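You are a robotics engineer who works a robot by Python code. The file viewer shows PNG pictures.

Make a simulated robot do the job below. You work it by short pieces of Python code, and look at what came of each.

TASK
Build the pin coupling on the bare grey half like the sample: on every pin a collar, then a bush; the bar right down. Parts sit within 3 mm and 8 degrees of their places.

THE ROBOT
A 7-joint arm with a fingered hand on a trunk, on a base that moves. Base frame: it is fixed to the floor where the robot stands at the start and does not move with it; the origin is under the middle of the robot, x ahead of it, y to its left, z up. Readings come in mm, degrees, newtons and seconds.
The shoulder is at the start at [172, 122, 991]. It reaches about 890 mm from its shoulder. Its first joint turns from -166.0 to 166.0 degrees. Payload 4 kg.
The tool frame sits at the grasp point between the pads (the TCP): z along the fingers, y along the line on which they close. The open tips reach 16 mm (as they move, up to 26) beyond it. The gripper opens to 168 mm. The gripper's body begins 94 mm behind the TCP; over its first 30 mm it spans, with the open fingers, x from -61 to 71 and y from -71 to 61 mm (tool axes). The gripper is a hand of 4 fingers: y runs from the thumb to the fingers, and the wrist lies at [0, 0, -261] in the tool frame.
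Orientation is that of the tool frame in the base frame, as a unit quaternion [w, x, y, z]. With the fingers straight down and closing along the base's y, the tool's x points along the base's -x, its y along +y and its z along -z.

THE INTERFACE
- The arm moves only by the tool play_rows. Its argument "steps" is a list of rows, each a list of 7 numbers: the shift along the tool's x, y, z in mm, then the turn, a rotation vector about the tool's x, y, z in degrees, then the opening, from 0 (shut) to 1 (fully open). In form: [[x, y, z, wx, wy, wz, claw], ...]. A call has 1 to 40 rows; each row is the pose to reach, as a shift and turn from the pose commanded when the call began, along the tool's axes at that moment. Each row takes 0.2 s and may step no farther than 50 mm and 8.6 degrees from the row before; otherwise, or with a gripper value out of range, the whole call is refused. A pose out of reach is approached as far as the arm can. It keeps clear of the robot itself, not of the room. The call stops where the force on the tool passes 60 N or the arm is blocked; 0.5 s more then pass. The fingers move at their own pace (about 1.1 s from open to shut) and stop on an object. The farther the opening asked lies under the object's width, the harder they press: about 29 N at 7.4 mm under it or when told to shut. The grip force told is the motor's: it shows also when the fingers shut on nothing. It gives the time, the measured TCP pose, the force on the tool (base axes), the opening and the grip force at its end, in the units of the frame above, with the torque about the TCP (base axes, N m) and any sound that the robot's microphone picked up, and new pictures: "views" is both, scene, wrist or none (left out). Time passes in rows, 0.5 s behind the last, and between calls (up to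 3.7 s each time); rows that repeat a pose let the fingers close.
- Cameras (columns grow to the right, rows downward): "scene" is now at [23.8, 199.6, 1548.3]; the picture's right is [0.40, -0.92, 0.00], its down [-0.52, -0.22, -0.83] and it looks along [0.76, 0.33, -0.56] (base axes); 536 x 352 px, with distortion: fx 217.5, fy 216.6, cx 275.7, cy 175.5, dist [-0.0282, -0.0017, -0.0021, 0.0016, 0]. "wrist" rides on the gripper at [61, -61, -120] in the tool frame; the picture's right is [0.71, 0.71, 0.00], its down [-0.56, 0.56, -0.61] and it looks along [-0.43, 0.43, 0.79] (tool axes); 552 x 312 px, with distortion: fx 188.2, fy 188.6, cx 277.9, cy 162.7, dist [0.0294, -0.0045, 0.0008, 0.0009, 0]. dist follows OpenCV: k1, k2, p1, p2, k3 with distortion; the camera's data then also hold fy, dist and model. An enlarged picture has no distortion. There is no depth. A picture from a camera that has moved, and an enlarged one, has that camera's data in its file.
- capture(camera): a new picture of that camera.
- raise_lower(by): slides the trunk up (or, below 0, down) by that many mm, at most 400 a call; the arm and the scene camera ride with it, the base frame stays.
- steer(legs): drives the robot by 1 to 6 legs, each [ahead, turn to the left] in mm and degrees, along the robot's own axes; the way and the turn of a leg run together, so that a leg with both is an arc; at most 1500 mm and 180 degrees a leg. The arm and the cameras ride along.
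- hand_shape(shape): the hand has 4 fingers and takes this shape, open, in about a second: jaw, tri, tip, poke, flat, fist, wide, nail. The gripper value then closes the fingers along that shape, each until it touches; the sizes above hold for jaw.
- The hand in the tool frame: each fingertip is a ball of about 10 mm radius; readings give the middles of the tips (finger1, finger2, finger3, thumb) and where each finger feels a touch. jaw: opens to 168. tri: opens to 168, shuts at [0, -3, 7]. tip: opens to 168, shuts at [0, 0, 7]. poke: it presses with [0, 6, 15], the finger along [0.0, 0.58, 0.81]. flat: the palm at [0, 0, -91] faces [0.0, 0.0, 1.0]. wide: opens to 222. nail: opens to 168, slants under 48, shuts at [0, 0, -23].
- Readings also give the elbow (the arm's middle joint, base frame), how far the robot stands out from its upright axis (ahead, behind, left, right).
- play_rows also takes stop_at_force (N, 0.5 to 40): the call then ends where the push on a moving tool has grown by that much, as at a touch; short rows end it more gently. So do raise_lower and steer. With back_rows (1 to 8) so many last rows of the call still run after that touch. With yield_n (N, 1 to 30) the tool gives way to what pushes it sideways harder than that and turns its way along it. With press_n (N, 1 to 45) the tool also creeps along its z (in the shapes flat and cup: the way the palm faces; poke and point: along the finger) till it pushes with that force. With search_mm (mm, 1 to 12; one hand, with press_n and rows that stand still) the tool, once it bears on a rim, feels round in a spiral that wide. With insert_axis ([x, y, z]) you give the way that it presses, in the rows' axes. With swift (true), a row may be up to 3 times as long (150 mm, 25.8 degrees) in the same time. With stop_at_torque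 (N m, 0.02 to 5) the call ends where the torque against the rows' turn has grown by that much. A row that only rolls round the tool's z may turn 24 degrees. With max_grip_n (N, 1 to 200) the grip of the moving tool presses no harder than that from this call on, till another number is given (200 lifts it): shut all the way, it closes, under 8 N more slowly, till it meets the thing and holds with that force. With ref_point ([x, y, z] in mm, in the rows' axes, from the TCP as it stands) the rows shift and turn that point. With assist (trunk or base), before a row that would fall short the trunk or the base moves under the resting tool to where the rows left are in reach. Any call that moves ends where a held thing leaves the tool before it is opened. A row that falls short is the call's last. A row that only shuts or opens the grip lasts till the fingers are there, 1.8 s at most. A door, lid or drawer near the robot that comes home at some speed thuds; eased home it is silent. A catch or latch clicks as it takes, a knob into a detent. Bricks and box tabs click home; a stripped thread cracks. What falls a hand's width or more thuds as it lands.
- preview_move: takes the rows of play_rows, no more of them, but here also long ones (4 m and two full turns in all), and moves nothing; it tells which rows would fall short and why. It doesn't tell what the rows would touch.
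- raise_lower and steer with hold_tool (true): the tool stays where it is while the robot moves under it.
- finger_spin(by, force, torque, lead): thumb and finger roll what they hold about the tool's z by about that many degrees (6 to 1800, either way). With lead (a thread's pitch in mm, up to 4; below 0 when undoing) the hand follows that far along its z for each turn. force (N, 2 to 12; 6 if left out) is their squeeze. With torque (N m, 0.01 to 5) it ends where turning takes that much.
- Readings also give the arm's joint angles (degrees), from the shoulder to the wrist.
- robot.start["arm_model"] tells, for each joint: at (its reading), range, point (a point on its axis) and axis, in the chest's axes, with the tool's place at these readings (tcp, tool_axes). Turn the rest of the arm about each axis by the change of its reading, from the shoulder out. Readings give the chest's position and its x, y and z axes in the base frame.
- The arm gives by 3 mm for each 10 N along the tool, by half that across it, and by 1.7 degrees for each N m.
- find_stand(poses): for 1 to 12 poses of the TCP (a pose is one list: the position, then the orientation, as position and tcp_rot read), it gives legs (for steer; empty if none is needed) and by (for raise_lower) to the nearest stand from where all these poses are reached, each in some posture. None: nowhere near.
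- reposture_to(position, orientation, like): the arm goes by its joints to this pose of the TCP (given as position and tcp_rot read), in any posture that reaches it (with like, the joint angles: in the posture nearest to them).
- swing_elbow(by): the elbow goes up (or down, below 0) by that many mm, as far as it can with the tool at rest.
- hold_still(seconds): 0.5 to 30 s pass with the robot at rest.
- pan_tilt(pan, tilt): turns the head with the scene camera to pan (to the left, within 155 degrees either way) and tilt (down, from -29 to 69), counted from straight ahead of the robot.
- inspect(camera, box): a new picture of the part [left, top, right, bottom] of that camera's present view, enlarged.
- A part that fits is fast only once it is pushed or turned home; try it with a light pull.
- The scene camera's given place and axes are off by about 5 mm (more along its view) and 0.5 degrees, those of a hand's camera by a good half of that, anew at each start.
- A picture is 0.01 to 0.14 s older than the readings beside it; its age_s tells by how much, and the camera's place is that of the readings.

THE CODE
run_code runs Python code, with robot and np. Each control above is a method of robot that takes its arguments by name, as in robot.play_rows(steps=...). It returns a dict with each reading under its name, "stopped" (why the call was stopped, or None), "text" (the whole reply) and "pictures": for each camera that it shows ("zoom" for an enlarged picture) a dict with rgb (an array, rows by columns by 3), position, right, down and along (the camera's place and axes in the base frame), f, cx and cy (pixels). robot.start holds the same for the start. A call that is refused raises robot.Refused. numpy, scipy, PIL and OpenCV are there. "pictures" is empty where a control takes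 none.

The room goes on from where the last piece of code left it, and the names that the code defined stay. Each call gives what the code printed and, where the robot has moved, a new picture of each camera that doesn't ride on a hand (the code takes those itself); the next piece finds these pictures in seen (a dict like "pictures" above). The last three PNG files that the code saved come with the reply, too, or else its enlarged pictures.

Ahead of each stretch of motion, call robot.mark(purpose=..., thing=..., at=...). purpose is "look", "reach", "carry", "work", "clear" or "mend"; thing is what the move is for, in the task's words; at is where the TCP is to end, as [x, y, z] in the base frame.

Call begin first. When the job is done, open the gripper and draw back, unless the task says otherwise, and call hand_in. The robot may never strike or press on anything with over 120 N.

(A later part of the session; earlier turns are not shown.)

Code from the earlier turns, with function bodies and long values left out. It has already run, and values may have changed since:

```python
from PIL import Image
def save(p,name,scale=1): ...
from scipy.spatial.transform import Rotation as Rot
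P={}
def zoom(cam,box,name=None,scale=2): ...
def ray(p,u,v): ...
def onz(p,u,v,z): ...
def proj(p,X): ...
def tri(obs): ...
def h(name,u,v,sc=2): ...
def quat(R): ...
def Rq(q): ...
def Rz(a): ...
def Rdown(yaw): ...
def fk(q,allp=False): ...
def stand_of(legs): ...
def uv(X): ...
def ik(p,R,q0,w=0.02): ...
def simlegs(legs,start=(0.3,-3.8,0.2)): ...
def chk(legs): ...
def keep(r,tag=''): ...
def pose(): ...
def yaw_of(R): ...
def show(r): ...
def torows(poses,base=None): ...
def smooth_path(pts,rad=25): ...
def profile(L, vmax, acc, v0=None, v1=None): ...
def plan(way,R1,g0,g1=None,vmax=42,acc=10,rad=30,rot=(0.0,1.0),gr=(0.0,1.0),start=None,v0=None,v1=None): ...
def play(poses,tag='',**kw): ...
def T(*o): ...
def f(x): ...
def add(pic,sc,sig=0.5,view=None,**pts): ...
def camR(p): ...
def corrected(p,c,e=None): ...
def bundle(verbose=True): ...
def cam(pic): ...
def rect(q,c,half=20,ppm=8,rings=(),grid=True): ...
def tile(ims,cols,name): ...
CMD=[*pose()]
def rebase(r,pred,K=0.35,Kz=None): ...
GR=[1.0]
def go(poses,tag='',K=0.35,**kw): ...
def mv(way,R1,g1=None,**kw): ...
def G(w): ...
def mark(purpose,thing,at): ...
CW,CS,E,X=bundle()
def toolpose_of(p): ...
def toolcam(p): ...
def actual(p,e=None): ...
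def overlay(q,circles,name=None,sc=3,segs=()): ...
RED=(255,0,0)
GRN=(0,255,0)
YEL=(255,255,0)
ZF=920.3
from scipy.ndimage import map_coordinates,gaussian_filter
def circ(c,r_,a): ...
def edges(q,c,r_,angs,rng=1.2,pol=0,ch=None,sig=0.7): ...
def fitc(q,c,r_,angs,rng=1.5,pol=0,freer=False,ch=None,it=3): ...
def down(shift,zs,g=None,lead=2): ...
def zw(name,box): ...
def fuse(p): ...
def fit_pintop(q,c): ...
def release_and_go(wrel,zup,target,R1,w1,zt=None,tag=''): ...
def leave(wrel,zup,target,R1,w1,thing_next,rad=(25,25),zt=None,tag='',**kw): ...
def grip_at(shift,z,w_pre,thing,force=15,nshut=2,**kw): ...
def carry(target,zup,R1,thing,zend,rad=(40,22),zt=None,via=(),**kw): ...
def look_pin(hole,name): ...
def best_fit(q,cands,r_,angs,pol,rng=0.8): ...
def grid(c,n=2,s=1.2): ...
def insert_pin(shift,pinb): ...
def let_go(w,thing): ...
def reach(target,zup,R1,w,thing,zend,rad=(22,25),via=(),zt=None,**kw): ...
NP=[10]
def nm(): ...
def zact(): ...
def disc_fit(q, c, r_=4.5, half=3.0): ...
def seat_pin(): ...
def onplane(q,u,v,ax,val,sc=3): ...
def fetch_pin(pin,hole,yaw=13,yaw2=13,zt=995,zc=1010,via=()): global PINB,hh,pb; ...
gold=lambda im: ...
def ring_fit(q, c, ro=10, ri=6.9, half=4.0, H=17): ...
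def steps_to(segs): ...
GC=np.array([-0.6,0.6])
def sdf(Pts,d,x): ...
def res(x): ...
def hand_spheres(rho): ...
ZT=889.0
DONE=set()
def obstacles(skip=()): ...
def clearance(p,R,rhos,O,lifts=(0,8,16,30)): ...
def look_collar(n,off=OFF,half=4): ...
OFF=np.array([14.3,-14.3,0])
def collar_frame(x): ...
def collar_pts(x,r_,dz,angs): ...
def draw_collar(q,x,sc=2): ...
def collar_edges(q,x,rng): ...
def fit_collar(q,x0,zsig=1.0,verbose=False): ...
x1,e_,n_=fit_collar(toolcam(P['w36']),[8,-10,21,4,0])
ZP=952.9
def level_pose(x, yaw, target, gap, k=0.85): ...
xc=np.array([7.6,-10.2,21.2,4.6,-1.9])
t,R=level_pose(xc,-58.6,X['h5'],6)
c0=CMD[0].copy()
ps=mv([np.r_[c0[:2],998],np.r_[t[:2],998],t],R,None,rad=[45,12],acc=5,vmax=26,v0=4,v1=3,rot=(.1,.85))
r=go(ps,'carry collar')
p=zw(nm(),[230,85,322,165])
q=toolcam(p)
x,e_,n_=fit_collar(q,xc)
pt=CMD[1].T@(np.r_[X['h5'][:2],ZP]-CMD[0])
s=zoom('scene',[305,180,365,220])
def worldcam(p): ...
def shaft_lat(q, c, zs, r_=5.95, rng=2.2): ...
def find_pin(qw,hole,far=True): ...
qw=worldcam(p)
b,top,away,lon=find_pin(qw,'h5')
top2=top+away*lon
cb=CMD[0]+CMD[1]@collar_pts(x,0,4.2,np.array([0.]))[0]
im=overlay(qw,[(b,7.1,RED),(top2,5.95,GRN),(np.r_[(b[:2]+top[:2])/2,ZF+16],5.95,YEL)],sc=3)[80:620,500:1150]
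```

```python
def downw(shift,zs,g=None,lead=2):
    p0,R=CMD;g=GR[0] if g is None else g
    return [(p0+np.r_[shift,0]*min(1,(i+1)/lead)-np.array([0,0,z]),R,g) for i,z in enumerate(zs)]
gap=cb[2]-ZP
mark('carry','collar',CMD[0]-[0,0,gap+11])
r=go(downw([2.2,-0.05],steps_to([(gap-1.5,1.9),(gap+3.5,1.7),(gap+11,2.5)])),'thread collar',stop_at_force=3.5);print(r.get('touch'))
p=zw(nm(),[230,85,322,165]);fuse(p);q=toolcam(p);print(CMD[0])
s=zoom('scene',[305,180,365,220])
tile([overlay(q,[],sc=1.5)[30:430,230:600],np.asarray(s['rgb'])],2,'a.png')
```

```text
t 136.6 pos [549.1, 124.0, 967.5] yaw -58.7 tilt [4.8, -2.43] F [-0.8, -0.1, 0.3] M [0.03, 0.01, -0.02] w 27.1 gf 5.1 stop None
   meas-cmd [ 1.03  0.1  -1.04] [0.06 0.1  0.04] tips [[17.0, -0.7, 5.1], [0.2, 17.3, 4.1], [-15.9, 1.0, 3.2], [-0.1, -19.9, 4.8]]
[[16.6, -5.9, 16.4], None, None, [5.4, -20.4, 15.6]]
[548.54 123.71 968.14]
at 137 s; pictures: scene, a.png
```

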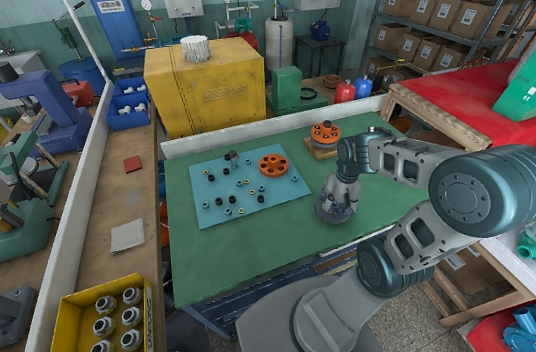

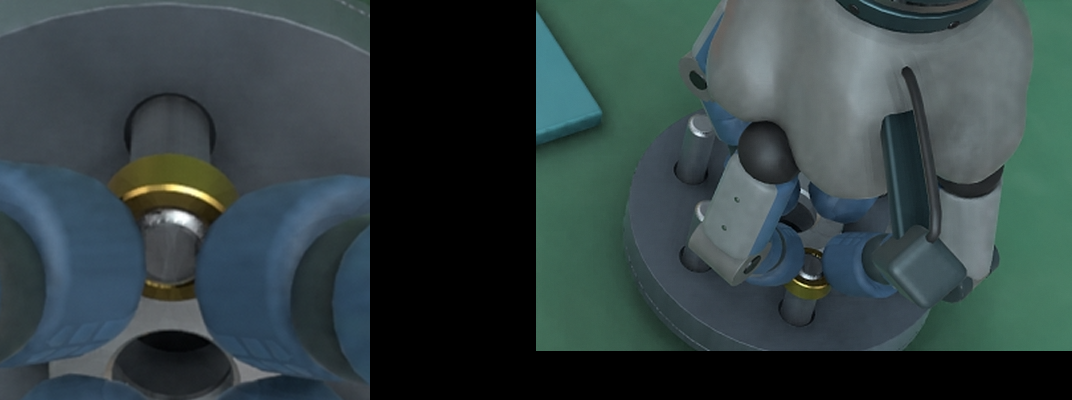

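```python
let_go(42,'collar');DONE.add('c6')
p=zw(nm(),[230,85,322,165]);q=toolcam(p);Image.fromarray(overlay(q,[],sc=1.5)[0:430,200:630]).save('a.png')
for n,skip in (('c2',[]),('c1',[]),('c4',[]),('c3',['c4','c2']),('c5',[])):
    O=obstacles([n]+skip);out=[]
    for yaw in range(-240,91,6):
        R=Rdown(yaw);p_=np.r_[X[n][:2],907.3]-R@OFF
        c=clearance(p_,R,(31.5,22),O,lifts=(0,12))
        if c[0]>1.5: out.append('%d:%.0f'%(yaw,c[0]))
    print(n,' '.join(out))
```

```text
t 137.6 pos [549.2, 124.2, 967.7] yaw -58.7 tilt [4.8, -2.43] F [0.2, 0.2, 0.4] M [0.02, -0.03, 0.03] w 42.0 gf 0.1 stop None
   meas-cmd [ 0.66  0.49 -0.44] [0.07 0.08 0.06] tips [[30.0, 0.5, 7.7], [-0.3, 30.4, 7.4], [-29.5, -0.1, 7.3], [-0.2, -30.0, 5.4]]
c2 -240:3 -192:2 -186:4 -180:6 -174:9 -168:11 -162:14 -156:13 -150:9 -144:6 -138:5 -132:6 -126:8 -120:9 -114:10 -108:11 -102:10 -96:7 -90:5 -84:2 -18:3
c1 -132:4 -126:7 -120:5 -114:3 -60:2 -54:5 -48:8 -42:11 -36:14 -30:17 -24:20 -18:23 -12:26 -6:23 0:20 6:16 12:13 18:10 24:7 30:4 36:2 90:3
c4 -132:2 -126:6 -120:11 -114:9 -108:6 -102:4 -96:2
c3 48:2 84:3 90:3
c5 -84:4 -78:2
at 138 s; pictures: scene, a.png
```

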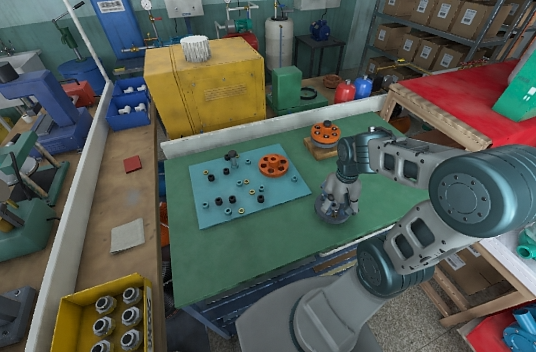

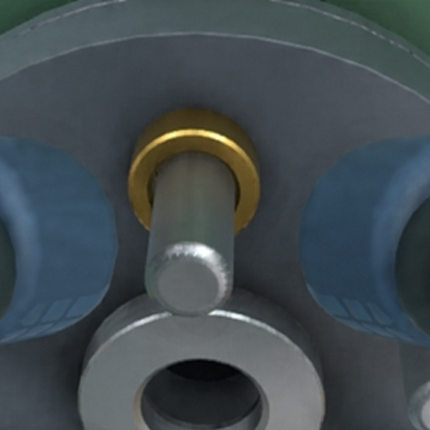

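```python
def scene_check(n):
    sq0=corrected(robot.capture(camera='scene')['pictures']['scene'],CS,E['s3']);u,v=proj(sq0,[X[n]])[0]
    s=corrected(zoom('scene',[u-44,v-29,u+44,v+29]),CS,E['s3'])
    if n[0]=='c':
        a=ring_fit(s,X[n],half=5);print('scene',n,a[0]-X[n],a[2:]);return a[2]>0.3 and a[3]>35
    im=rect(s,X[n],9,3,grid=False).astype(float);print('scene',n,im.mean());return im.mean()<60
def asm_obstacles(skip=()):
    O={}
    for n in ('h1','h2','h3','h4','h5','h6'):
        if n in skip: continue
        O[n]=(*X[n][:2],12 if ('B'+n) in DONE else 6,921,952 if ('B'+n) in DONE else 954)
    O['boss']=(*X['hc'][:2],22,921,930);return O
XC=np.array([7.6,-10.2,21.2,5.0,-1.9])
def slow_lift(c0,R): return [(c0+[0,0,z],R,GR[0]) for z in (1.5,3.5,5.5,8,12.5,19)]
def fetch_collar(n,hole,R,yaw2,zh=934,zt=985,via=(),rad=(20,40),zc=1000,via2=()):
    global cq,cx,cb,ptop
    assert scene_check(n)
    t=np.r_[X[n][:2],0]-R@(OFF+[0,0,14]);t[2]=zh
    reach(t,995,R,44,'collar',907,zt=zt,rad=rad,via=via)
    q,a=look_collar(n,half=5);im0=overlay(q,[(a[0],10,RED),(a[0],6.9,GRN)],sc=1.5)[30:430,230:600];Image.fromarray(im0).save('a.png')
    assert a[2]>0.45
    cw_=CMD[0]+CMD[1]@(a[0]-np.r_[GC,0]);sh=cw_[:2]-(CMD[0]+CMD[1]@(OFF+[0,0,11]))[:2];print('shift',sh)
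    low=min((CMD[1]@np.array([31*dx,31*dy,18.3]))[2] for dx,dy in((1,0),(0,1),(-1,0),(0,-1)))
    tot=CMD[0][2]-(ZT-low+1.0)
    go(downw(sh,steps_to([(tot-3,6),(tot,3)])),'down collar')
    c0=CMD[0].copy();Rc=CMD[1]
    r=go([(c0,Rc,GR[0])]*2+[(c0,Rc,G(25))]*4,'pinch',press_n=3,max_grip_n=5);print(r.get('touch'))
    p=zw(nm(),[230,100,322,170]);fuse(p);im1=overlay(toolcam(p),[],sc=1.5)[30:430,230:600];tile([im0,im1],2,'a.png')
    tc=r.get('touch');assert tc and tc[0] and tc[3] and r['gripper_force']>3
    carry_collar(hole,yaw2,zc,via2,[im0,im1]);DONE.add(n)
def carry_collar(hole,yaw2,zc=1000,via=(),ims=()):
    t,R2=level_pose(XC,yaw2,X[hole],6);c0=CMD[0].copy();mark('carry','collar',t-[0,0,17])
    print('clear at pin',clearance(t-[0,0,17],R2,(18,30),asm_obstacles([hole]),lifts=(0,)))
    ps=slow_lift(c0,CMD[1])
    ps+=plan([np.r_[c0[:2],zc],*via,np.r_[t[:2],1000],t],R2,GR[0],start=ps[-1][:2],rad=[45]+[60]*len(via)+[12],acc=5,vmax=30,v0=13,v1=3,rot=(.15,.9))
    r=go(ps,'carry collar');print(r.get('touch'),r['joint angles'])
    look_thread(hole,ims)
def look_thread(hole,ims=()):
    global cx,cb,ptop
    p=zw(nm(),[230,85,322,165]);fuse(p);q=toolcam(p);cx,e_,n_=fit_collar(q,XC);print('collar',cx,e_,n_)
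    qw=worldcam(p);b,top,away,lon=find_pin(qw,hole);ptop=top+away*(0 if np.isnan(lon) else np.clip(lon,-1.2,1.2))
    cb=CMD[0]+CMD[1]@collar_pts(cx,0,4.2,np.array([0.]))[0];print('shift',ptop-cb)
    tile([*ims,draw_collar(q,cx,2)[60:460,370:740],overlay(qw,[(b,7.1,RED),(ptop,5.95,GRN)],sc=2)[60:460,370:740]],4,'a.png')
def thread(extra=(0,0)):
    gap=cb[2]-ZP;mark('carry','collar',CMD[0]-[0,0,gap+11])
    r=go(downw((ptop-cb)[:2]+extra,steps_to([(gap-1.5,1.9),(gap+3.5,1.7),(gap+11,2.5)])),'thread collar',stop_at_force=3.5);print(r.get('touch'))
    p=zw(nm(),[230,85,322,165]);fuse(p);Image.fromarray(overlay(toolcam(p),[],sc=1.5)[30:430,230:600]).save('b.png')
    return r
for hole in('h1','h2','h3','h4','h6'):
    print(hole,' '.join('%d:%.0f'%(y,clearance(level_pose(XC,y,X[hole],-11)[0],level_pose(XC,y,X[hole],-11)[1],(18,30),asm_obstacles([hole]),lifts=(0,))[0]) for y in range(-180,61,20)))
```

```text
h1 -180:4 -160:-2 -140:-1 -120:5 -100:-0 -80:-1 -60:5 -40:13 -20:7 0:2 20:3 40:9 60:3
h2 -180:5 -160:-0 -140:-1 -120:5 -100:13 -80:7 -60:2 -40:3 -20:9 0:4 20:-2 40:-1 60:2
h3 -180:5 -160:14 -140:7 -120:2 -100:3 -80:9 -60:4 -40:-2 -20:-1 0:2 20:-0 40:-1 60:4
h4 -180:2 -160:3 -140:9 -120:4 -100:-2 -80:-1 -60:2 -40:-0 -20:-1 0:3 20:-2 40:-1 60:6
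h6 -180:2 -160:-0 -140:-1 -120:3 -100:-2 -80:-1 -60:5 -40:-0 -20:-1 0:5 20:13 40:7 60:2
at 138 s; pictures: none, as the robot has not moved
```

```python
fetch_collar('c2','h3',Rdown(-160),-160)
```

```text
scene c2 [-0.19 -0.06  0.  ] (0.7540422353042795, 109.0)
t 142.1 pos [609.7, 426.2, 934.4] yaw -160.1 tilt [0.23, 0.04] F [-0.5, 0.0, 0.0] M [-0.02, -0.04, 0.0] w 44.1 gf 0.0 stop None
   meas-cmd [-2.41  1.29  0.4 ] [ 0.04 -0.23 -0.08] tips [[31.0, -0.3, 7.5], [0.8, 30.7, 7.1], [-30.5, 0.2, 6.9], [-0.6, -31.2, 5.9]]
collar pred [ 15.65 -12.99  37.65] (array([ 14.34, -13.3 ,  37.65]), 10, 0.6095228060665269, 76.0)
shift [ 0.79 -0.16]
t 143.3 pos [611.4, 426.1, 909.0] yaw -160.1 tilt [0.11, 0.02] F [0.3, -0.7, 1.2] M [-0.03, 0.0, -0.02] w 44.2 gf 0.0 stop None
   meas-cmd [0.31 0.57 0.64] [ 0.02  0.01 -0.03] tips [[31.0, -0.3, 7.5], [0.8, 30.7, 7.1], [-30.5, 0.2, 6.9], [-0.6, -31.2, 5.9]]
t 145.0 pos [611.4, 426.5, 908.6] yaw -160.1 tilt [0.32, 0.17] F [0.1, 0.7, 3.6] M [0.05, -0.02, 0.01] w 29.5 gf 4.5 stop None
   meas-cmd [0.2  0.77 0.02] [ 0.16 -0.2  -0.02] tips [[20.3, 0.2, 4.6], [-0.2, 17.6, 3.8], [-15.0, 0.6, 2.9], [-0.3, -22.3, 5.2]]
[[17.0, -5.8, 9.7], None, None, [4.6, -18.7, 10.0]]
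clear at pin (13.6, 'h4')
t 146.4 pos [611.7, 425.9, 914.1] yaw -160.1 tilt [0.23, 0.04] F [-0.4, -0.1, -0.2] M [-0.02, 0.03, 0.0] w 25.3 gf 0.1 stop stopped in row 5: the held thing left the tool; the commanded pose is now the measured one
   meas-cmd [ 23.11 364.06 -71.3 ] [ 4.66 -3.79 -0.07] tips [[22.1, 0.1, 7.5], [-0.2, 22.4, 5.9], [-22.3, 0.3, 6.1], [0.0, -21.6, 6.1]]
None [38.6, -70.4, 14.9, 120.3, 0.2, 44.7, 114.9]
collar [ 12.21 -13.29  13.58   2.16   0.52] 0.037 [23, 1, 2, 19]
Traceback (most recent call last):
  File "code69", line 38, in carry_collar
    look_thread(hole,ims)
    ~~~~~~~~~~~^^^^^^^^^^
  File "code69", line 42, in look_thread
    qw=worldcam(p);b,top,away,lon=find_pin(qw,hole);ptop=top+away*(0 if np.isnan(lon) else np.clip(lon,-1.2,1.2))
                                  ~~~~~~~~^^^^^^^^^
  File "code66", line 18, in find_pin
    b=best_fit(qw,grid(np.r_[c[:2],ZF],1),7.1,az+np.arange(-85,86,5),1)
  File "code38", line 9, in best_fit
    return best[1]
           ~~~~^^^
TypeError: 'NoneType' object is not subscriptable
at 146 s; pictures: scene, a.png
```

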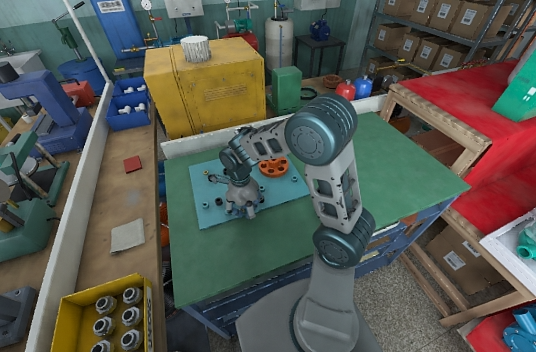

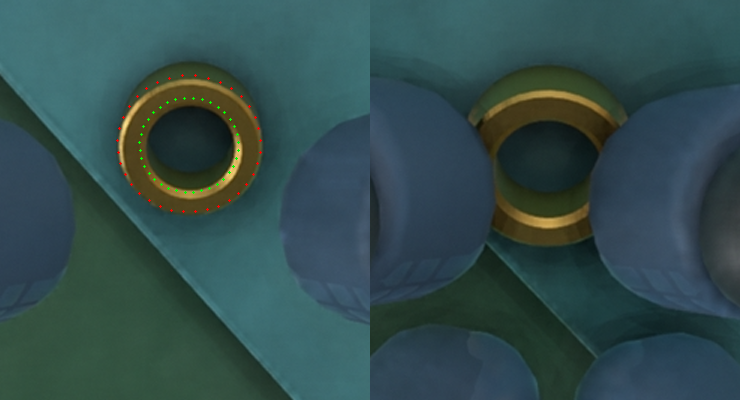

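```python
p=zw(nm(),[230,100,322,170]);fuse(p);q=toolcam(p)
a=ring_fit(q,[12,-12,CMD[0][2]-896.45],half=7);print(a)
x,e_,n_=fit_collar(q,[*a[0][:2],a[0][2]+4.2,0,0]);print(x,e_,n_)
Image.fromarray(draw_collar(q,x,2)[30:460,340:770]).save('a.png')
```

```text
(array([ 12.06, -13.94,  17.26]), 10, 0.4099422197418271, 63.0)
[ 11.74 -12.85  21.92  -2.27   0.22] 0.029 [23, 11, 23, 19]
at 146 s; pictures: a.png
```

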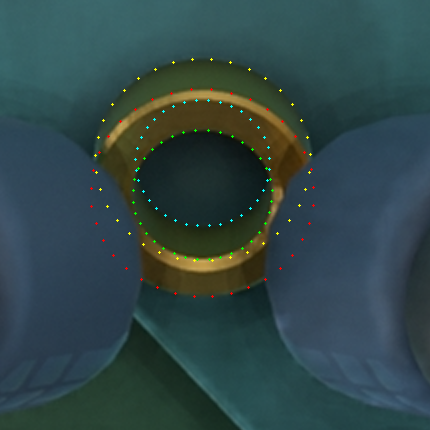

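```python
OFF=np.array([12.6,-12.6,0])
sh=(CMD[1]@np.r_[x[:2]-GC-OFF[:2],0])[:2];c0=CMD[0].copy();R=CMD[1];t=np.r_[c0[:2]+sh,907.6]
mark('mend','collar',t)
r=go([(c0,R,G(42)),(np.r_[t[:2],911],R,G(42)),(np.r_[t[:2],908.5],R,G(42)),(t,R,G(42))]+[(t,R,G(14))]*5,'pinch',max_grip_n=12);print(r.get('touch'))
p=zw(nm(),[230,100,322,170]);fuse(p);q=toolcam(p)
x,e_,n_=fit_collar(q,[9,-10,CMD[0][2]-892.3,0,0]);print(x,e_,n_,CMD[0])
Image.fromarray(draw_collar(q,x,2)[30:460,340:770]).save('a.png')
```

```text
t 149.6 pos [611.8, 426.6, 911.0] yaw -160.1 tilt [0.3, 0.29] F [-0.1, -0.4, 6.8] M [0.08, -0.04, 0.03] w 20.7 gf 12.3 stop None
   meas-cmd [ 0.68 -0.28  3.4 ] [ 0.29 -0.06  0.01] tips [[17.9, 0.8, 5.8], [0.0, 10.1, 1.5], [-11.3, 0.6, 2.4], [0.5, -18.9, 6.0]]
[[16.6, -5.3, 15.9], None, None, [4.4, -18.4, 16.2]]
[ 7.99 -9.92 19.7  -2.12 -0.2 ] 0.051 [23, 11, 20, 12] [611.75 426.94 910.07]
at 150 s; pictures: scene, a.png
```

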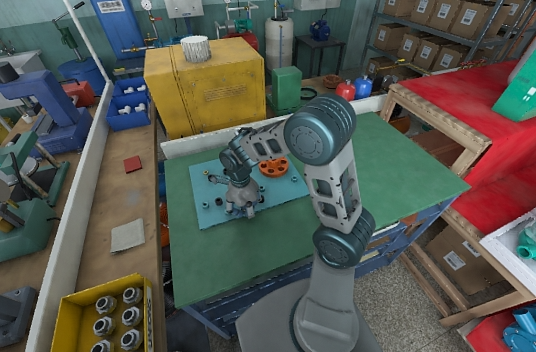

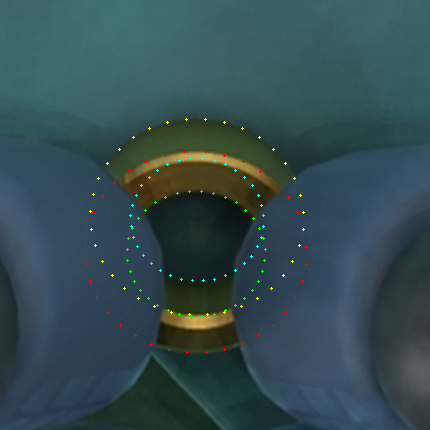

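```python
def carry_collar(hole,yaw2,zc=1000,via=(),ims=()):
    t,R2=level_pose(XC,yaw2,X[hole],6);c0=CMD[0].copy();mark('carry','collar',t-[0,0,17])
    print('clear at pin',clearance(t-[0,0,17],R2,(18,30),asm_obstacles([hole]),lifts=(0,)))
    ps=slow_lift(c0,CMD[1])
    ps+=plan([np.r_[c0[:2],zc],*via,np.r_[t[:2],1000],t],R2,GR[0],start=ps[-1][:2],rad=[45]+[60]*len(via)+[12],acc=5,vmax=30,v0=13,v1=3,rot=(.15,.9))
    r=go(ps,'carry collar');print(r.get('touch'),r['joint angles'])
    assert r['stopped'] is None
    look_thread(hole,ims)
CMD[0][2]=907.8
XC=np.array([7.7,-10.0,20.8,2.0,-1.0])
carry_collar('h3',-160);DONE.add('c2')
```

```text
clear at pin (13.0, 'h4')
t 155.1 pos [587.5, 59.4, 987.1] yaw -160.1 tilt [-1.86, -2.65] F [-0.6, 0.2, -0.9] M [-0.02, -0.01, 0.04] w 20.3 gf 12.2 stop None
   meas-cmd [-0.26 -1.83  2.56] [-0.02  0.07 -0.08] tips [[16.9, 0.3, 6.0], [0.0, 10.1, 1.5], [-9.5, -0.5, 1.9], [0.5, -18.9, 6.0]]
[[17.2, -5.4, 16.1], None, None, [4.9, -19.4, 17.3]] [75.5, -54.9, -0.4, 122.7, 5.7, 59.0, 57.9]
collar [ 7.24 -9.29 22.37  5.81 -1.  ] 0.047 [23, 10, 20, 13]
base (array([588.29,  71.78, 920.3 ]), 7.1, 0.02266966386796021, 35) lat 0.3500000000000001 [0.3  0.35] far edge -0.9166666666666314 7
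shift [-2.68  2.17 -7.89]
at 155 s; pictures: scene, a.png
```

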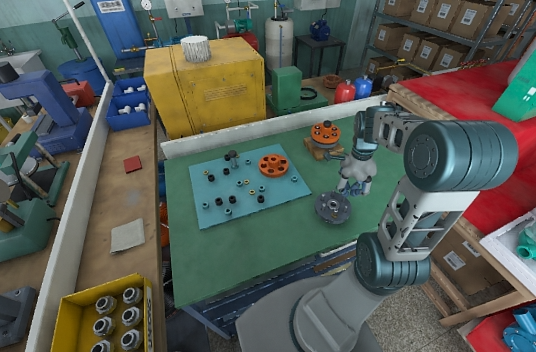

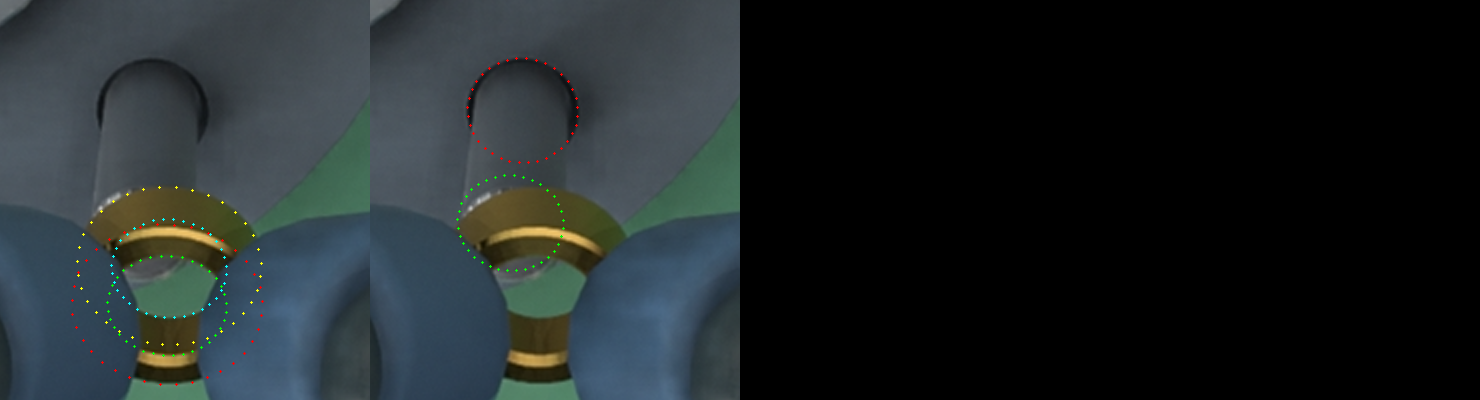

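```python
def find_pin(qw,hole,far=True):
    c=X[hole];d=qw['position'][:2]-c[:2];az=np.degrees(np.arctan2(d[1],d[0]));d=np.r_[d/np.linalg.norm(d),0]
    b=best_fit(qw,grid(np.r_[c[:2],ZF],2),7.1,az+np.arange(-85,86,5),1)
    lat,lr,l=shaft_lat(qw,b[0],np.arange(ZF+12,ZF+19,1.0))
    top=np.r_[b[0][:2],ZP-1.2]+l*lat*1.5
    im=np.asarray(qw['rgb']).astype(float);ims=[gaussian_filter(im[...,k],0.7) for k in range(3)];ds=np.linspace(-1.4,1.4,29);S=[]
    for s_ in ds:
        a_=az+180+np.arange(-20,21,4);m0=proj(qw,circ(top-d*s_,5.75,a_));m1=proj(qw,circ(top-d*s_,6.15,a_))
        S.append(np.median(np.linalg.norm([map_coordinates(i,[m1[:,1],m1[:,0]],order=1)-map_coordinates(i,[m0[:,1],m0[:,0]],order=1) for i in ims],axis=0)))
    lon=float(ds[np.argmax(S)]);print('base',b,'lat',lat,lr,'far edge',lon,round(max(S),1))
    return b[0],top,-d,lon
def relook(hole,ims=()):
    global ptop
    p=P['w%d'%NP[0]];qw=worldcam(p);b,top,away,lon=find_pin(qw,hole);ptop=top+away*lon;print('shift',ptop-cb)
    Image.fromarray(overlay(qw,[(b,7.1,RED),(ptop,5.95,GRN)],sc=2)[60:460,370:740]).save('a.png');return lon
lon=relook('h3')
assert -0.2<lon<1.2
r=thread()
```

```text
base (array([588.29,  71.78, 920.3 ]), 7.1, 0.022475498575108332, 35) lat 0.3500000000000001 [0.3  0.35] far edge 0.09999999999999987 16.2
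shift [-3.16  1.28 -7.89]
t 157.2 pos [584.5, 62.3, 977.5] yaw -160.1 tilt [-1.86, -2.65] F [0.6, -0.3, 0.1] M [-0.02, 0.0, -0.01] w 20.1 gf 11.9 stop stopped in row 8: the force on the tool changed by as much as was asked; the commanded pose now lies on the row's line, as far along as the tool got
   meas-cmd [-0.26  0.66  8.44] [-0.    0.05 -0.05] tips [[16.6, 0.1, 4.5], [0.0, 10.1, 1.5], [-9.5, -0.5, 1.9], [0.6, -19.8, 5.8]]
[[15.7, -5.0, 16.6], None, None, [5.6, -20.2, 17.1]]
at 157 s; pictures: scene, a.png, b.png
```

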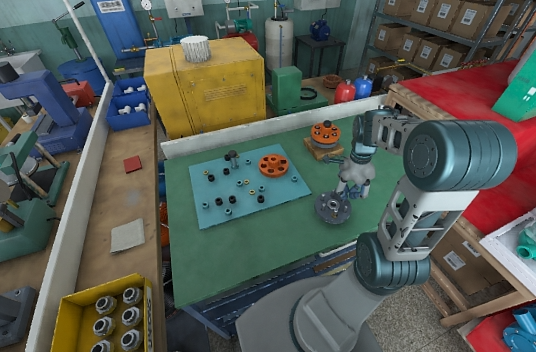

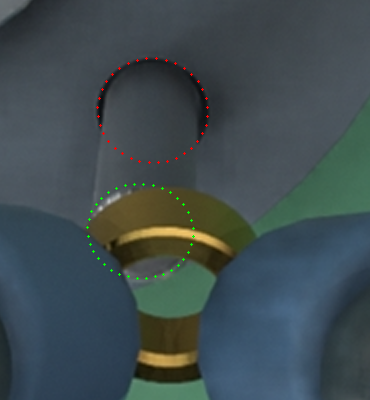

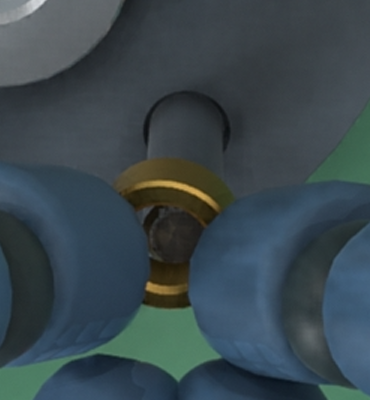

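```python
p=zw(nm(),[245,100,307,150]);q=toolcam(p);qw=worldcam(p)
x,e_,n_=fit_collar(q,cx,zsig=0.5);print(x,e_,n_)
c,Rc=collar_frame(x);print('axis in world',np.degrees(CMD[1]@Rc[:,2]))
cb=CMD[0]+CMD[1]@collar_pts(x,0,4.2,np.array([0.]))[0]
b,top,away,lon=find_pin(qw,'h3');print(cb,b,top,away)
tile([draw_collar(q,x,2)[100:630,300:800],overlay(qw,[(b,7.1,RED),(top,5.95,GRN),(top+[0,0,1.2],4.6,GRN)],sc=2)[100:630,300:800]],2,'a.png')
```

```text
[ 6.81 -9.95 20.9  -1.03 -5.97] 0.042 [23, 10, 20, 10]
axis in world [  3.18  -6.1  -56.88]
base (array([588.26,  70.8 , 920.3 ]), 7.1, 0.027571000990705308, 35) lat 0.5 [ 0.05 -1.35] far edge 0.3999999999999999 10.8
[586.99  72.58 951.24] [588.26  70.8  920.3 ] [587.59  71.14 951.7 ] [-0.43 -0.9  -0.  ]
at 157 s; pictures: a.png
```

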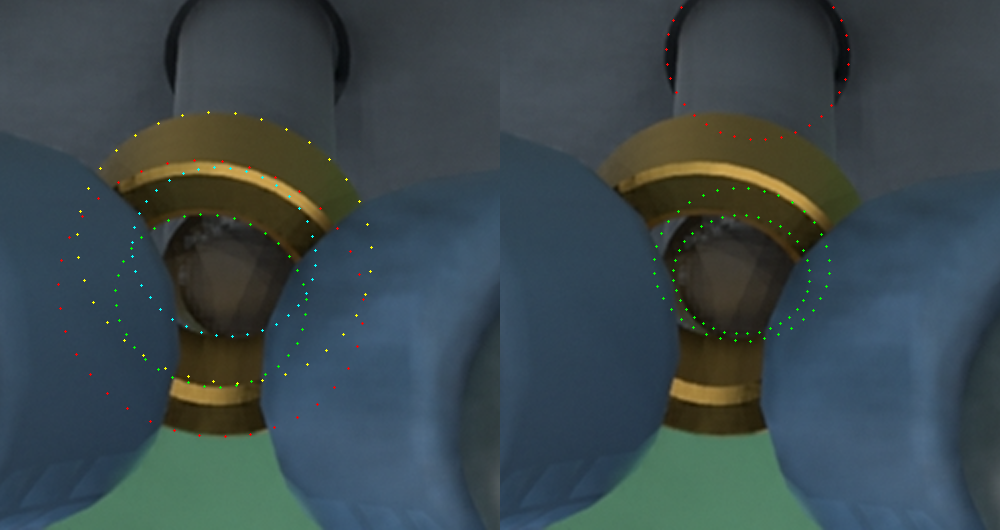

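```python
tgt=top+away*0.3
t,R2=level_pose(x,-160,tgt,0.5,k=0.9);c0=CMD[0].copy();print(c0,t)
mark('mend','collar',t)
Rm=CMD[1]@Rot.from_rotvec(0.5*Rot.from_matrix(CMD[1].T@R2).as_rotvec()).as_matrix()
r=go([((c0+t)/2+[0,0,1.2],Rm,GR[0]),(t+[0,0,1],R2,GR[0])],'level')
p=zw(nm(),[245,100,307,150]);fuse(p);q=toolcam(p);qw=worldcam(p)
cx,e_,n_=fit_collar(q,x,zsig=0.5);print(cx,e_,n_)
cb=CMD[0]+CMD[1]@collar_pts(cx,0,4.2,np.array([0.]))[0]
b,top,away,lon=find_pin(qw,'h3');ptop=top+away*lon;print(cb,ptop,ptop-cb)
tile([draw_collar(q,cx,2)[50:630,300:800],overlay(qw,[(b,7.1,RED),(ptop,5.95,GRN)],sc=2)[50:630,300:800]],2,'a.png')
```

```text
[584.42  62.33 976.91] [586.21  58.75 978.34]
t 158.0 pos [584.9, 57.7, 980.2] yaw -159.8 tilt [-4.79, 1.48] F [0.4, 0.1, -0.8] M [0.01, 0.02, 0.01] w 19.9 gf 12.4 stop None
   meas-cmd [-1.31 -1.05  0.86] [-0.09 -0.    0.06] tips [[13.9, -0.6, 3.6], [0.0, 10.1, 1.5], [-9.5, -0.5, 1.9], [0.7, -20.9, 7.1]]
[  5.56 -10.74  20.99   0.72 -10.73] 0.047 [22, 8, 17, 11]
base (array([588.66,  71.31, 920.3 ]), 7.1, 0.031802464095163074, 35) lat 0.20000000000000018 [0.1  0.25] far edge -0.10000000000000009 38.1
[585.44  70.87 955.04] [588.47  71.57 951.7 ] [ 3.02  0.7  -3.34]
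at 158 s; pictures: scene, a.png
```

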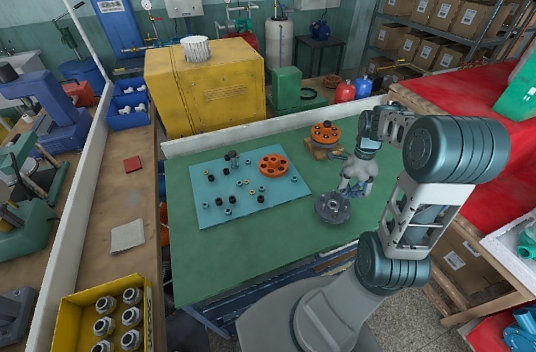

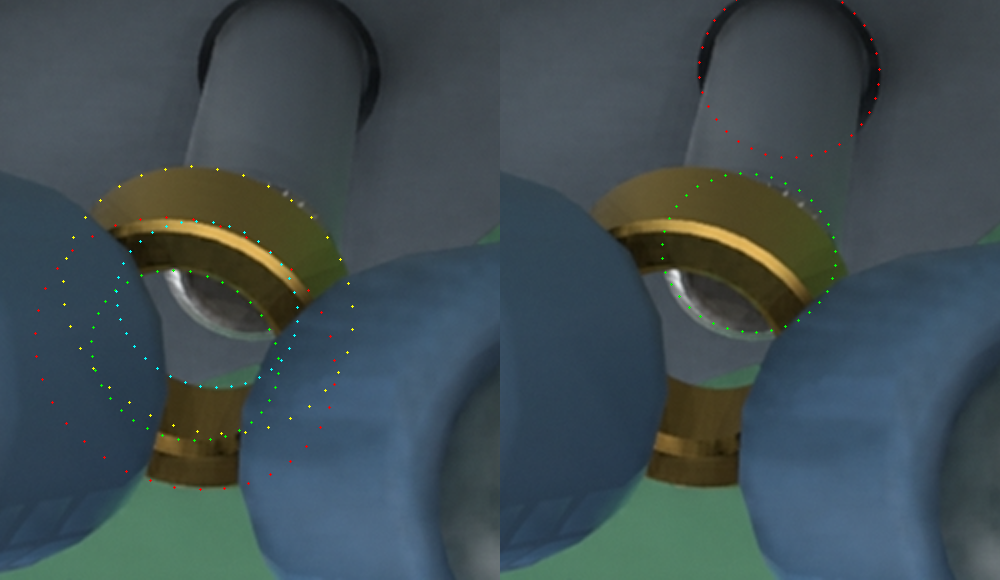

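```python
p=zw(nm(),[240,100,302,150]);q=toolcam(p);qw=worldcam(p)
cx,e_,n_=fit_collar(q,cx,zsig=0.5);print(cx,e_,n_)
c,Rc=collar_frame(cx+[0,0,0,1.7,0.4]);print('axis in world',np.degrees(CMD[1]@Rc[:,2]))
cb=CMD[0]+CMD[1]@collar_pts(cx,0,4.2,np.array([0.]))[0]
b,top,away,lon=find_pin(qw,'h3');ptop=top+away*lon;print(cb,ptop,ptop-cb)
s=zoom('scene',[320,175,372,210])
tile([draw_collar(q,cx,2)[100:630,350:850],np.asarray(s['rgb'])],2,'a.png')
```

```text
[  5.54 -10.72  21.06   0.86 -10.59] 0.041 [23, 8, 17, 11]
axis in world [  5.49  -0.47 -57.03]
base (array([588.66,  71.33, 920.3 ]), 7.1, 0.03358138263426502, 16) lat 0.1499999999999999 [0.05 0.25] far edge -0.10000000000000009 36.3
[585.42  70.86 954.97] [588.54  71.55 951.7 ] [ 3.11  0.69 -3.27]
at 158 s; pictures: a.png
```

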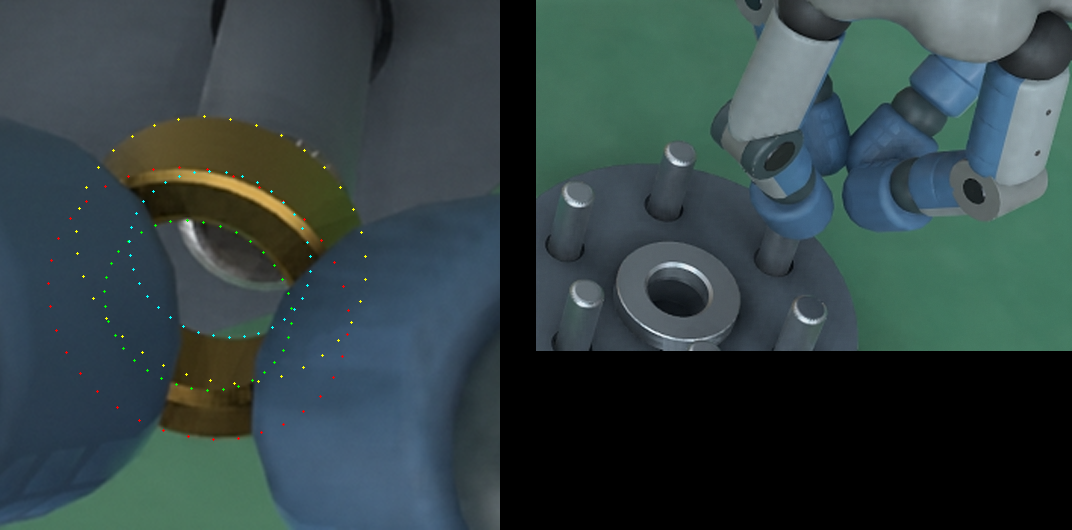

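```python
mark('carry','collar',CMD[0]+[3.1,0.7,-13])
r=go(downw([3.0,0.7],[0.3,0.8],lead=1),'align');print(r.get('touch'))
def close_look(hole,name='a.png'):
    global cx,cb,ptop
    p=zw(nm(),[240,95,308,150]);fuse(p);q=toolcam(p);qw=worldcam(p)
    cx,e_,n_=fit_collar(q,cx,zsig=0.5);print(cx,e_,n_)
    c,Rc=collar_frame(cx+[0,0,0,1.7,0.4]);print('axis in world',np.degrees(CMD[1]@Rc[:,2]))
    cb=CMD[0]+CMD[1]@collar_pts(cx,0,4.2,np.array([0.]))[0]
    b,top,away,lon=find_pin(qw,hole);ptop=top+away*lon;print(cb,ptop,ptop-cb)
    tile([draw_collar(q,cx,2)[50:630,350:800],overlay(qw,[(b,7.1,RED),(ptop,5.95,GRN)],sc=2)[50:630,350:800]],2,name)
close_look('h3')
```

```text
t 158.5 pos [588.5, 58.5, 980.3] yaw -159.8 tilt [-4.66, 1.38] F [0.2, -0.3, -0.9] M [0.0, -0.05, 0.01] w 19.9 gf 12.4 stop None
   meas-cmd [ 0.23 -0.69  1.16] [-0.13 -0.15  0.01] tips [[12.0, 0.3, 4.6], [0.0, 10.1, 1.5], [-9.5, -0.5, 1.9], [0.7, -20.9, 7.1]]
[[10.9, -3.9, 13.6], None, None, [5.4, -21.5, 18.2]]
[  4.35 -11.23  20.89  -0.05 -14.79] 0.047 [21, 8, 15, 10]
axis in world [  8.93  -3.14 -56.51]
base (array([588.44,  71.01, 920.3 ]), 7.1, 0.028012152053121575, 35) lat 0.25 [0.15 0.25] far edge 0.5999999999999999 26.6
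[587.6   71.29 954.88] [587.79  70.75 951.7 ] [ 0.19 -0.53 -3.18]
at 159 s; pictures: scene, a.png
```

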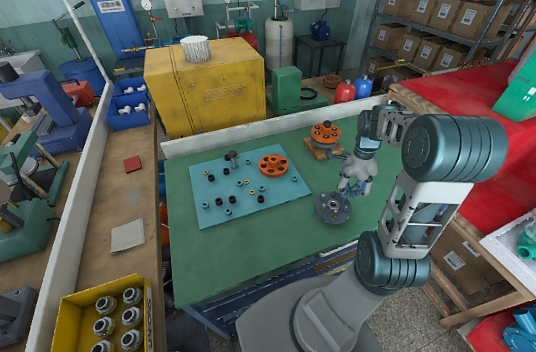

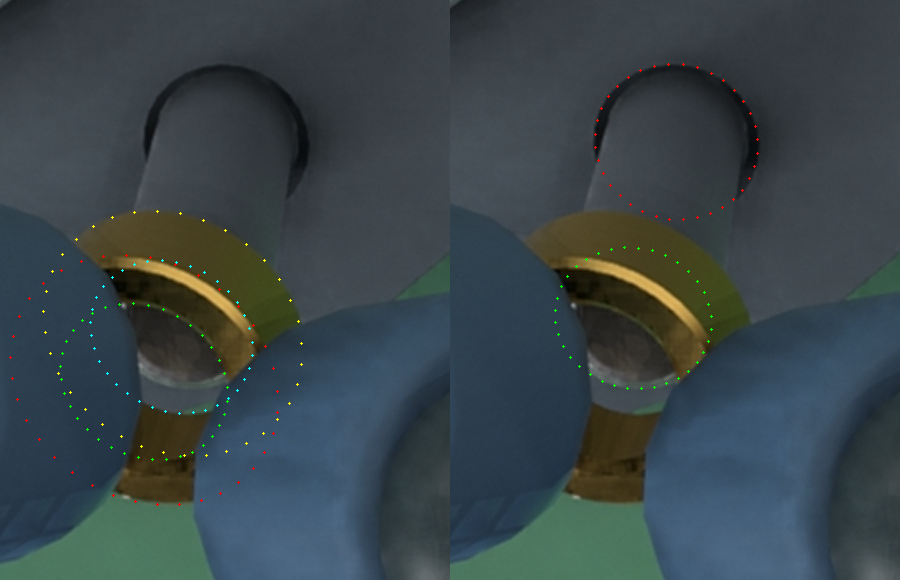

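```python
gap=cb[2]-ZP
r=go(downw([0.5,-0.45],steps_to([(gap+4,1.5),(gap+10,2.0)]),lead=1),'thread collar',stop_at_force=3.5);print(r.get('touch'))
close_look('h3')
```

```text
t 160.7 pos [589.6, 58.8, 969.7] yaw -159.8 tilt [-4.66, 1.38] F [-0.5, 0.1, -0.3] M [0.01, -0.02, -0.01] w 19.9 gf 12.7 stop stopped in row 7: the force on the tool changed by as much as was asked; the commanded pose now lies on the row's line, as far along as the tool got
   meas-cmd [0.64 0.17 2.13] [-0.03 -0.1   0.01] tips [[11.8, 0.1, 2.8], [0.0, 10.1, 1.5], [-9.5, -0.5, 1.9], [0.7, -20.9, 7.1]]
[[10.1, -3.0, 12.3], None, None, [4.5, -21.6, 18.9]]
[  4.06 -11.21  20.97  -0.32 -13.38] 0.028 [21, 8, 14, 0]
axis in world [  7.58  -2.86 -56.72]
base (array([588.93,  71.6 , 920.3 ]), 7.1, 0.02986294518754131, 35) lat -1.5500000000000003 [-1.8 -1.5] far edge -0.4 16.2
[587.82  70.98 945.  ] [591.02  70.52 951.7 ] [ 3.19 -0.46  6.7 ]
at 161 s; pictures: scene, a.png
```

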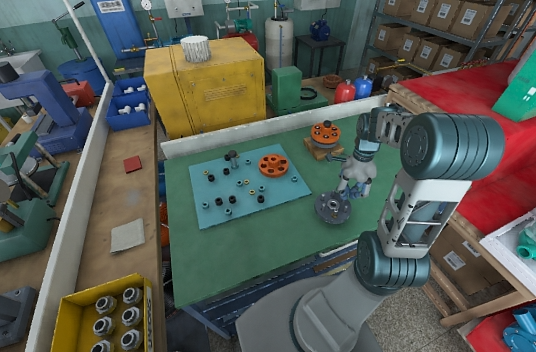

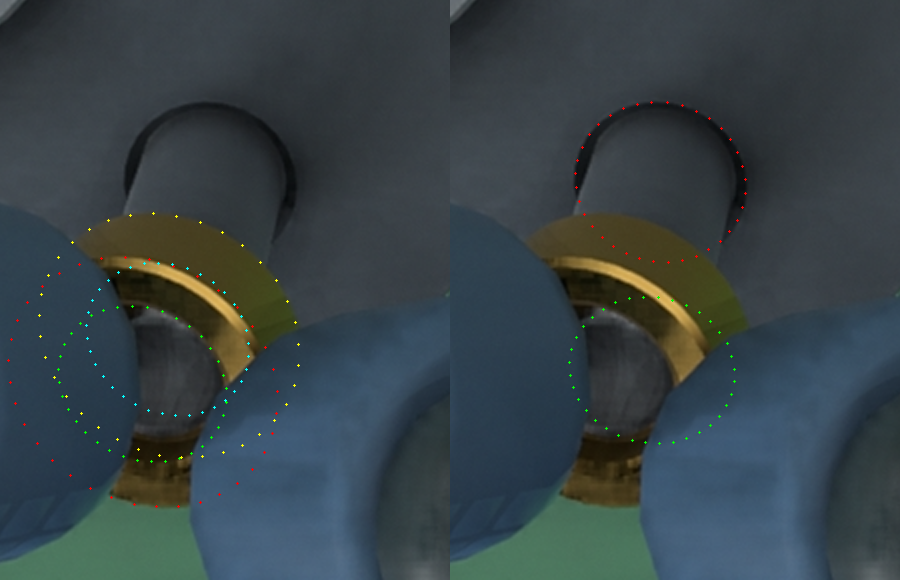

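```python
let_go(42,'collar')
p=zw(nm(),[230,85,322,165]);fuse(p);q=toolcam(p);Image.fromarray(overlay(q,[],sc=1.5)[0:430,200:630]).save('a.png')
```

```text
t 161.6 pos [588.2, 59.0, 970.8] yaw -159.8 tilt [-4.66, 1.38] F [0.3, 0.3, -0.7] M [0.02, 0.04, -0.03] w 42.0 gf 0.1 stop None
   meas-cmd [-0.84  0.09  1.04] [ 0.03 -0.08  0.03] tips [[31.5, -0.3, 5.4], [0.5, 30.0, 6.7], [-30.2, 0.2, 6.6], [0.2, -30.4, 8.1]]
at 162 s; pictures: scene, a.png
```

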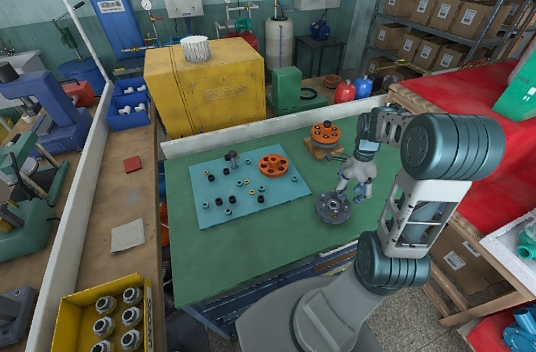

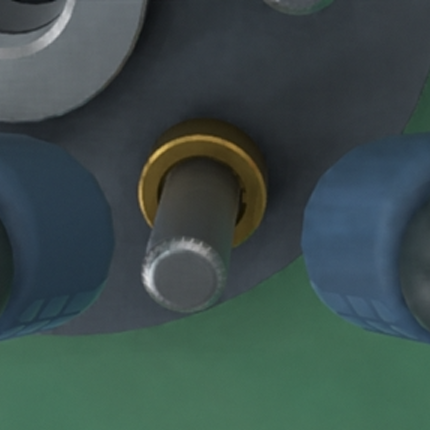

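```python
for n,skip in (('c4',[]),('c1',[]),('c3',['c4'])):
    O=obstacles([n]+skip);out=[]
    for yaw in range(-240,97,4):
        R=Rdown(yaw);p_=np.r_[X[n][:2],907.3]-R@OFF
        c=clearance(p_,R,(30.5,22),O,lifts=(0,12))
        if c[0]>1.5: out.append('%d:%.0f'%(yaw,c[0]))
    print(n,' '.join(out))
J1=np.array([169.2,250.4])+60*np.array([np.cos(np.radians(13.2)),np.sin(np.radians(13.2))])
def leaned(yaw,az,lam): # wrist displaced toward azimuth az
    return Rot.from_rotvec(np.radians(lam)*np.array([-np.sin(np.radians(az)),np.cos(np.radians(az)),0])).as_matrix()@Rdown(yaw)
def reachd(p,R):
    w_=p-R[:,2]*261;return np.hypot(*(w_[:2]-J1))-166,w_[2]-1104.4
O=obstacles(['c5']);res_=[]
for yaw in range(-260,97,4):
  for daz in (-45,-22,0,22,45):
    for lam in (0,2,4,6,8,10,12):
        if lam==0 and daz: continue
        az=yaw+225+daz;R=leaned(yaw,az,lam);p_=np.r_[X['c5'][:2],896.4]-R@(OFF+[0,0,11])
        d,dz=reachd(p_,R)
        if np.hypot(d,dz)>551: continue
        c=clearance(p_,R,(30.5,),O,lifts=(0,))
        if c[0]>0: res_.append((c[0],c[1],yaw,daz,lam))
        break
print(sorted(res_,reverse=True)[:25])
```

```text
c4 -136:2 -132:4 -128:6 -124:8 -120:9 -116:8 -112:6 -108:5 -104:3
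c1 -132:2 -128:5 -124:8 -120:7 -116:5 -112:4 -108:2 -56:2 -52:4 -48:6 -44:8 -40:10 -36:12 -32:14 -28:16 -24:18 -20:20 -16:23 -12:24 -8:22 -4:20 0:18 4:16 8:14 12:11 16:9 20:7 24:6 28:4 32:2 84:2 88:4 92:6 96:7
c3 76:2 80:3 84:4 88:6 92:4 96:2
[(4.3, 'sbar', -236, -45, 2), (4.2, 'sbar', -236, 0, 0), (1.9, 'sbar', -240, -45, 2), (1.6, 'sbar', -240, 0, 0), (1.6, 'head', -84, 45, 6), (1.2, 'sbar', -232, -45, 2), (1.1, 'sbar', -232, 0, 0), (0.5, 'b6', -80, 45, 6)]
at 162 s; pictures: none, as the robot has not moved
```

```python
BIAS=np.array([-1.1,0.4,0])
XC=np.array([7.5,-9.7,21.3,4.5,-1.0])
def carry_collar(hole,yaw2,zc=1000,via=(),ims=(),lift=None,zt=1000):
    t,R2=level_pose(XC,yaw2,X[hole]+Rdown(yaw2)@BIAS,6);c0=CMD[0].copy();mark('carry','collar',t-[0,0,17])
    print('clear at pin',clearance(t-[0,0,17],R2,(18,30),asm_obstacles([hole]),lifts=(0,)))
    ps=[(c0+[0,0,z],CMD[1],GR[0]) for z in (2,4.5,7.5,12,19)]
    if lift is None: ps+=plan([np.r_[c0[:2],zc],*via,np.r_[t[:2],zt],t],R2,GR[0],start=ps[-1][:2],rad=[45]+[60]*len(via)+[12],acc=6,vmax=36,v0=14,v1=3,rot=(.15,.9))
    else:
        ps+=lift(ps[-1]);ps+=plan([*via,np.r_[t[:2],zt],t],R2,GR[0],start=ps[-1][:2],rad=[60]*len(via)+[12],acc=6,vmax=36,v0=20,v1=3,rot=(.03,.92))
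    r=go(ps,'carry collar',max_grip_n=7);print(r.get('touch'),r['joint angles'])
    assert r['stopped'] is None
    look_thread(hole,ims)
def pinch_collar(n,R=None):
    q,a=look_collar(n,half=5)
    x,e_,n_=fit_collar(q,[*a[0][:2],a[0][2]+4.2,-1.7,0],zsig=0.3);print(x,e_,n_)
    im0=draw_collar(q,x,1.5)[30:430,230:600];Image.fromarray(im0).save('a.png')
    assert a[2]>0.4 and e_<0.08 and np.linalg.norm(x[:2]-a[0][:2])<2
    R=CMD[1] if R is None else R
    cw_=CMD[0]+CMD[1]@np.r_[x[:2]-GC,x[2]];t=cw_-R@(OFF+[0,0,15]);print('shift',t[:2]-CMD[0][:2])
    low=min((R@np.array([31*dx,31*dy,18.3]))[2] for dx,dy in((1,0),(0,1),(-1,0),(0,-1)));t[2]=ZT-low+0.2
    mark('reach','collar',t)
    ps=mv([np.r_[t[:2],t[2]+0.6*(CMD[0][2]-t[2])],t],R,None,vmax=7,acc=3,rad=5,v0=8,v1=2,rot=(0,.5))
    r=go(ps+[(t,R,GR[0])]+[(t,R,G(16))]*5,'pinch',max_grip_n=11,K=0.2);print(r.get('touch'))
    p=zw(nm(),[230,100,322,170]);q=toolcam(p);x,e_,n_=fit_collar(q,[8,-10,18,-1.7,0]);print(x,e_,n_)
    im1=draw_collar(q,x,1.5)[30:430,230:600];tile([im0,im1],2,'a.png')
    tc=r.get('touch');assert tc and tc[0] and tc[3] and r['gripper_force']>6
    CMD[0][2]=t[2]
    return [im0,im1],tc
def fetch_collar(n,hole,R,yaw2,zh=934,zt=985,via=(),rad=(20,40),zc=1000,via2=()):
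    assert scene_check(n)
    t=np.r_[X[n][:2],0]-R@(OFF+[0,0,14]);t[2]=zh
    reach(t,995,R,42,'collar',907,zt=zt,rad=rad,via=via)
    ims,tc=pinch_collar(n)
    assert tc[0][2]>13.5 and tc[3][2]>13.5,'finger ends not on the wall yet'
    carry_collar(hole,yaw2,zc,via2,ims);DONE.add(n)
fetch_collar('c4','h4',Rdown(-120),-140)
```

```text
scene c4 [-0.31  0.19  0.  ] (0.7298551872855509, 103.0)
t 165.2 pos [766.3, 398.0, 934.4] yaw -119.9 tilt [-0.11, 0.2] F [-0.2, -0.5, -0.5] M [0.04, 0.0, 0.0] w 42.4 gf 0.0 stop None
   meas-cmd [-0.05 -1.37  0.4 ] [0.2  0.11 0.1 ] tips [[31.5, -0.3, 5.4], [-0.1, 30.8, 6.9], [-30.2, 0.2, 6.6], [0.2, -30.4, 8.1]]
collar pred [ 13.55 -12.8   37.85] (array([ 12.74, -13.24,  37.85]), 10, 0.6871470059777688, 72.0)
[ 12.04 -12.45  42.79  -1.74  -0.11] 0.042 [23, 11, 23, 19]
shift [-0.42  0.32]
t 168.0 pos [766.2, 398.0, 908.3] yaw -120.0 tilt [-0.03, 0.51] F [0.3, -0.3, 4.5] M [0.07, 0.01, 0.06] w 22.3 gf 9.8 stop None
   meas-cmd [ 0.5  -0.69  0.72] [ 0.4  -0.07 -0.02] tips [[20.1, 1.0, 5.4], [-0.8, 10.8, 2.3], [-10.9, 0.1, 2.2], [-0.1, -18.1, 5.5]]
[[19.2, -4.3, 14.1], None, None, [5.2, -18.0, 14.9]]
[ 11.17 -11.29  10.82   0.08  -0.09] 0.037 [23, 1, 0, 13]
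clear at pin (9.6, 'h3')
t 173.1 pos [549.8, 70.5, 986.7] yaw -140.1 tilt [-0.76, -5.27] F [-0.9, 1.1, -0.4] M [0.01, -0.01, -0.01] w 22.3 gf 7.4 stop None
   meas-cmd [ 1.66 -0.82  1.29] [-0.07 -0.2   0.03] tips [[20.1, 1.0, 5.4], [0.2, 11.6, 3.3], [-12.3, 0.0, 3.8], [0.0, -17.8, 4.7]]
[[19.0, -5.1, 15.5], None, None, [5.3, -17.1, 15.2]] [77.7, -62.8, -8.6, 131.7, 9.7, 57.2, 40.1]
collar [  8.63 -10.    21.11   9.31  -7.81] 0.059 [10, 2, 6, 18]
base (array([545.92,  81.98, 920.3 ]), 7.1, 0.023454802775493278, 35) lat 0.3500000000000001 [1.75 0.25] far edge -0.10000000000000009 24.9
shift [-4.17 -0.22 -8.58]
at 173 s; pictures: scene, a.png
```

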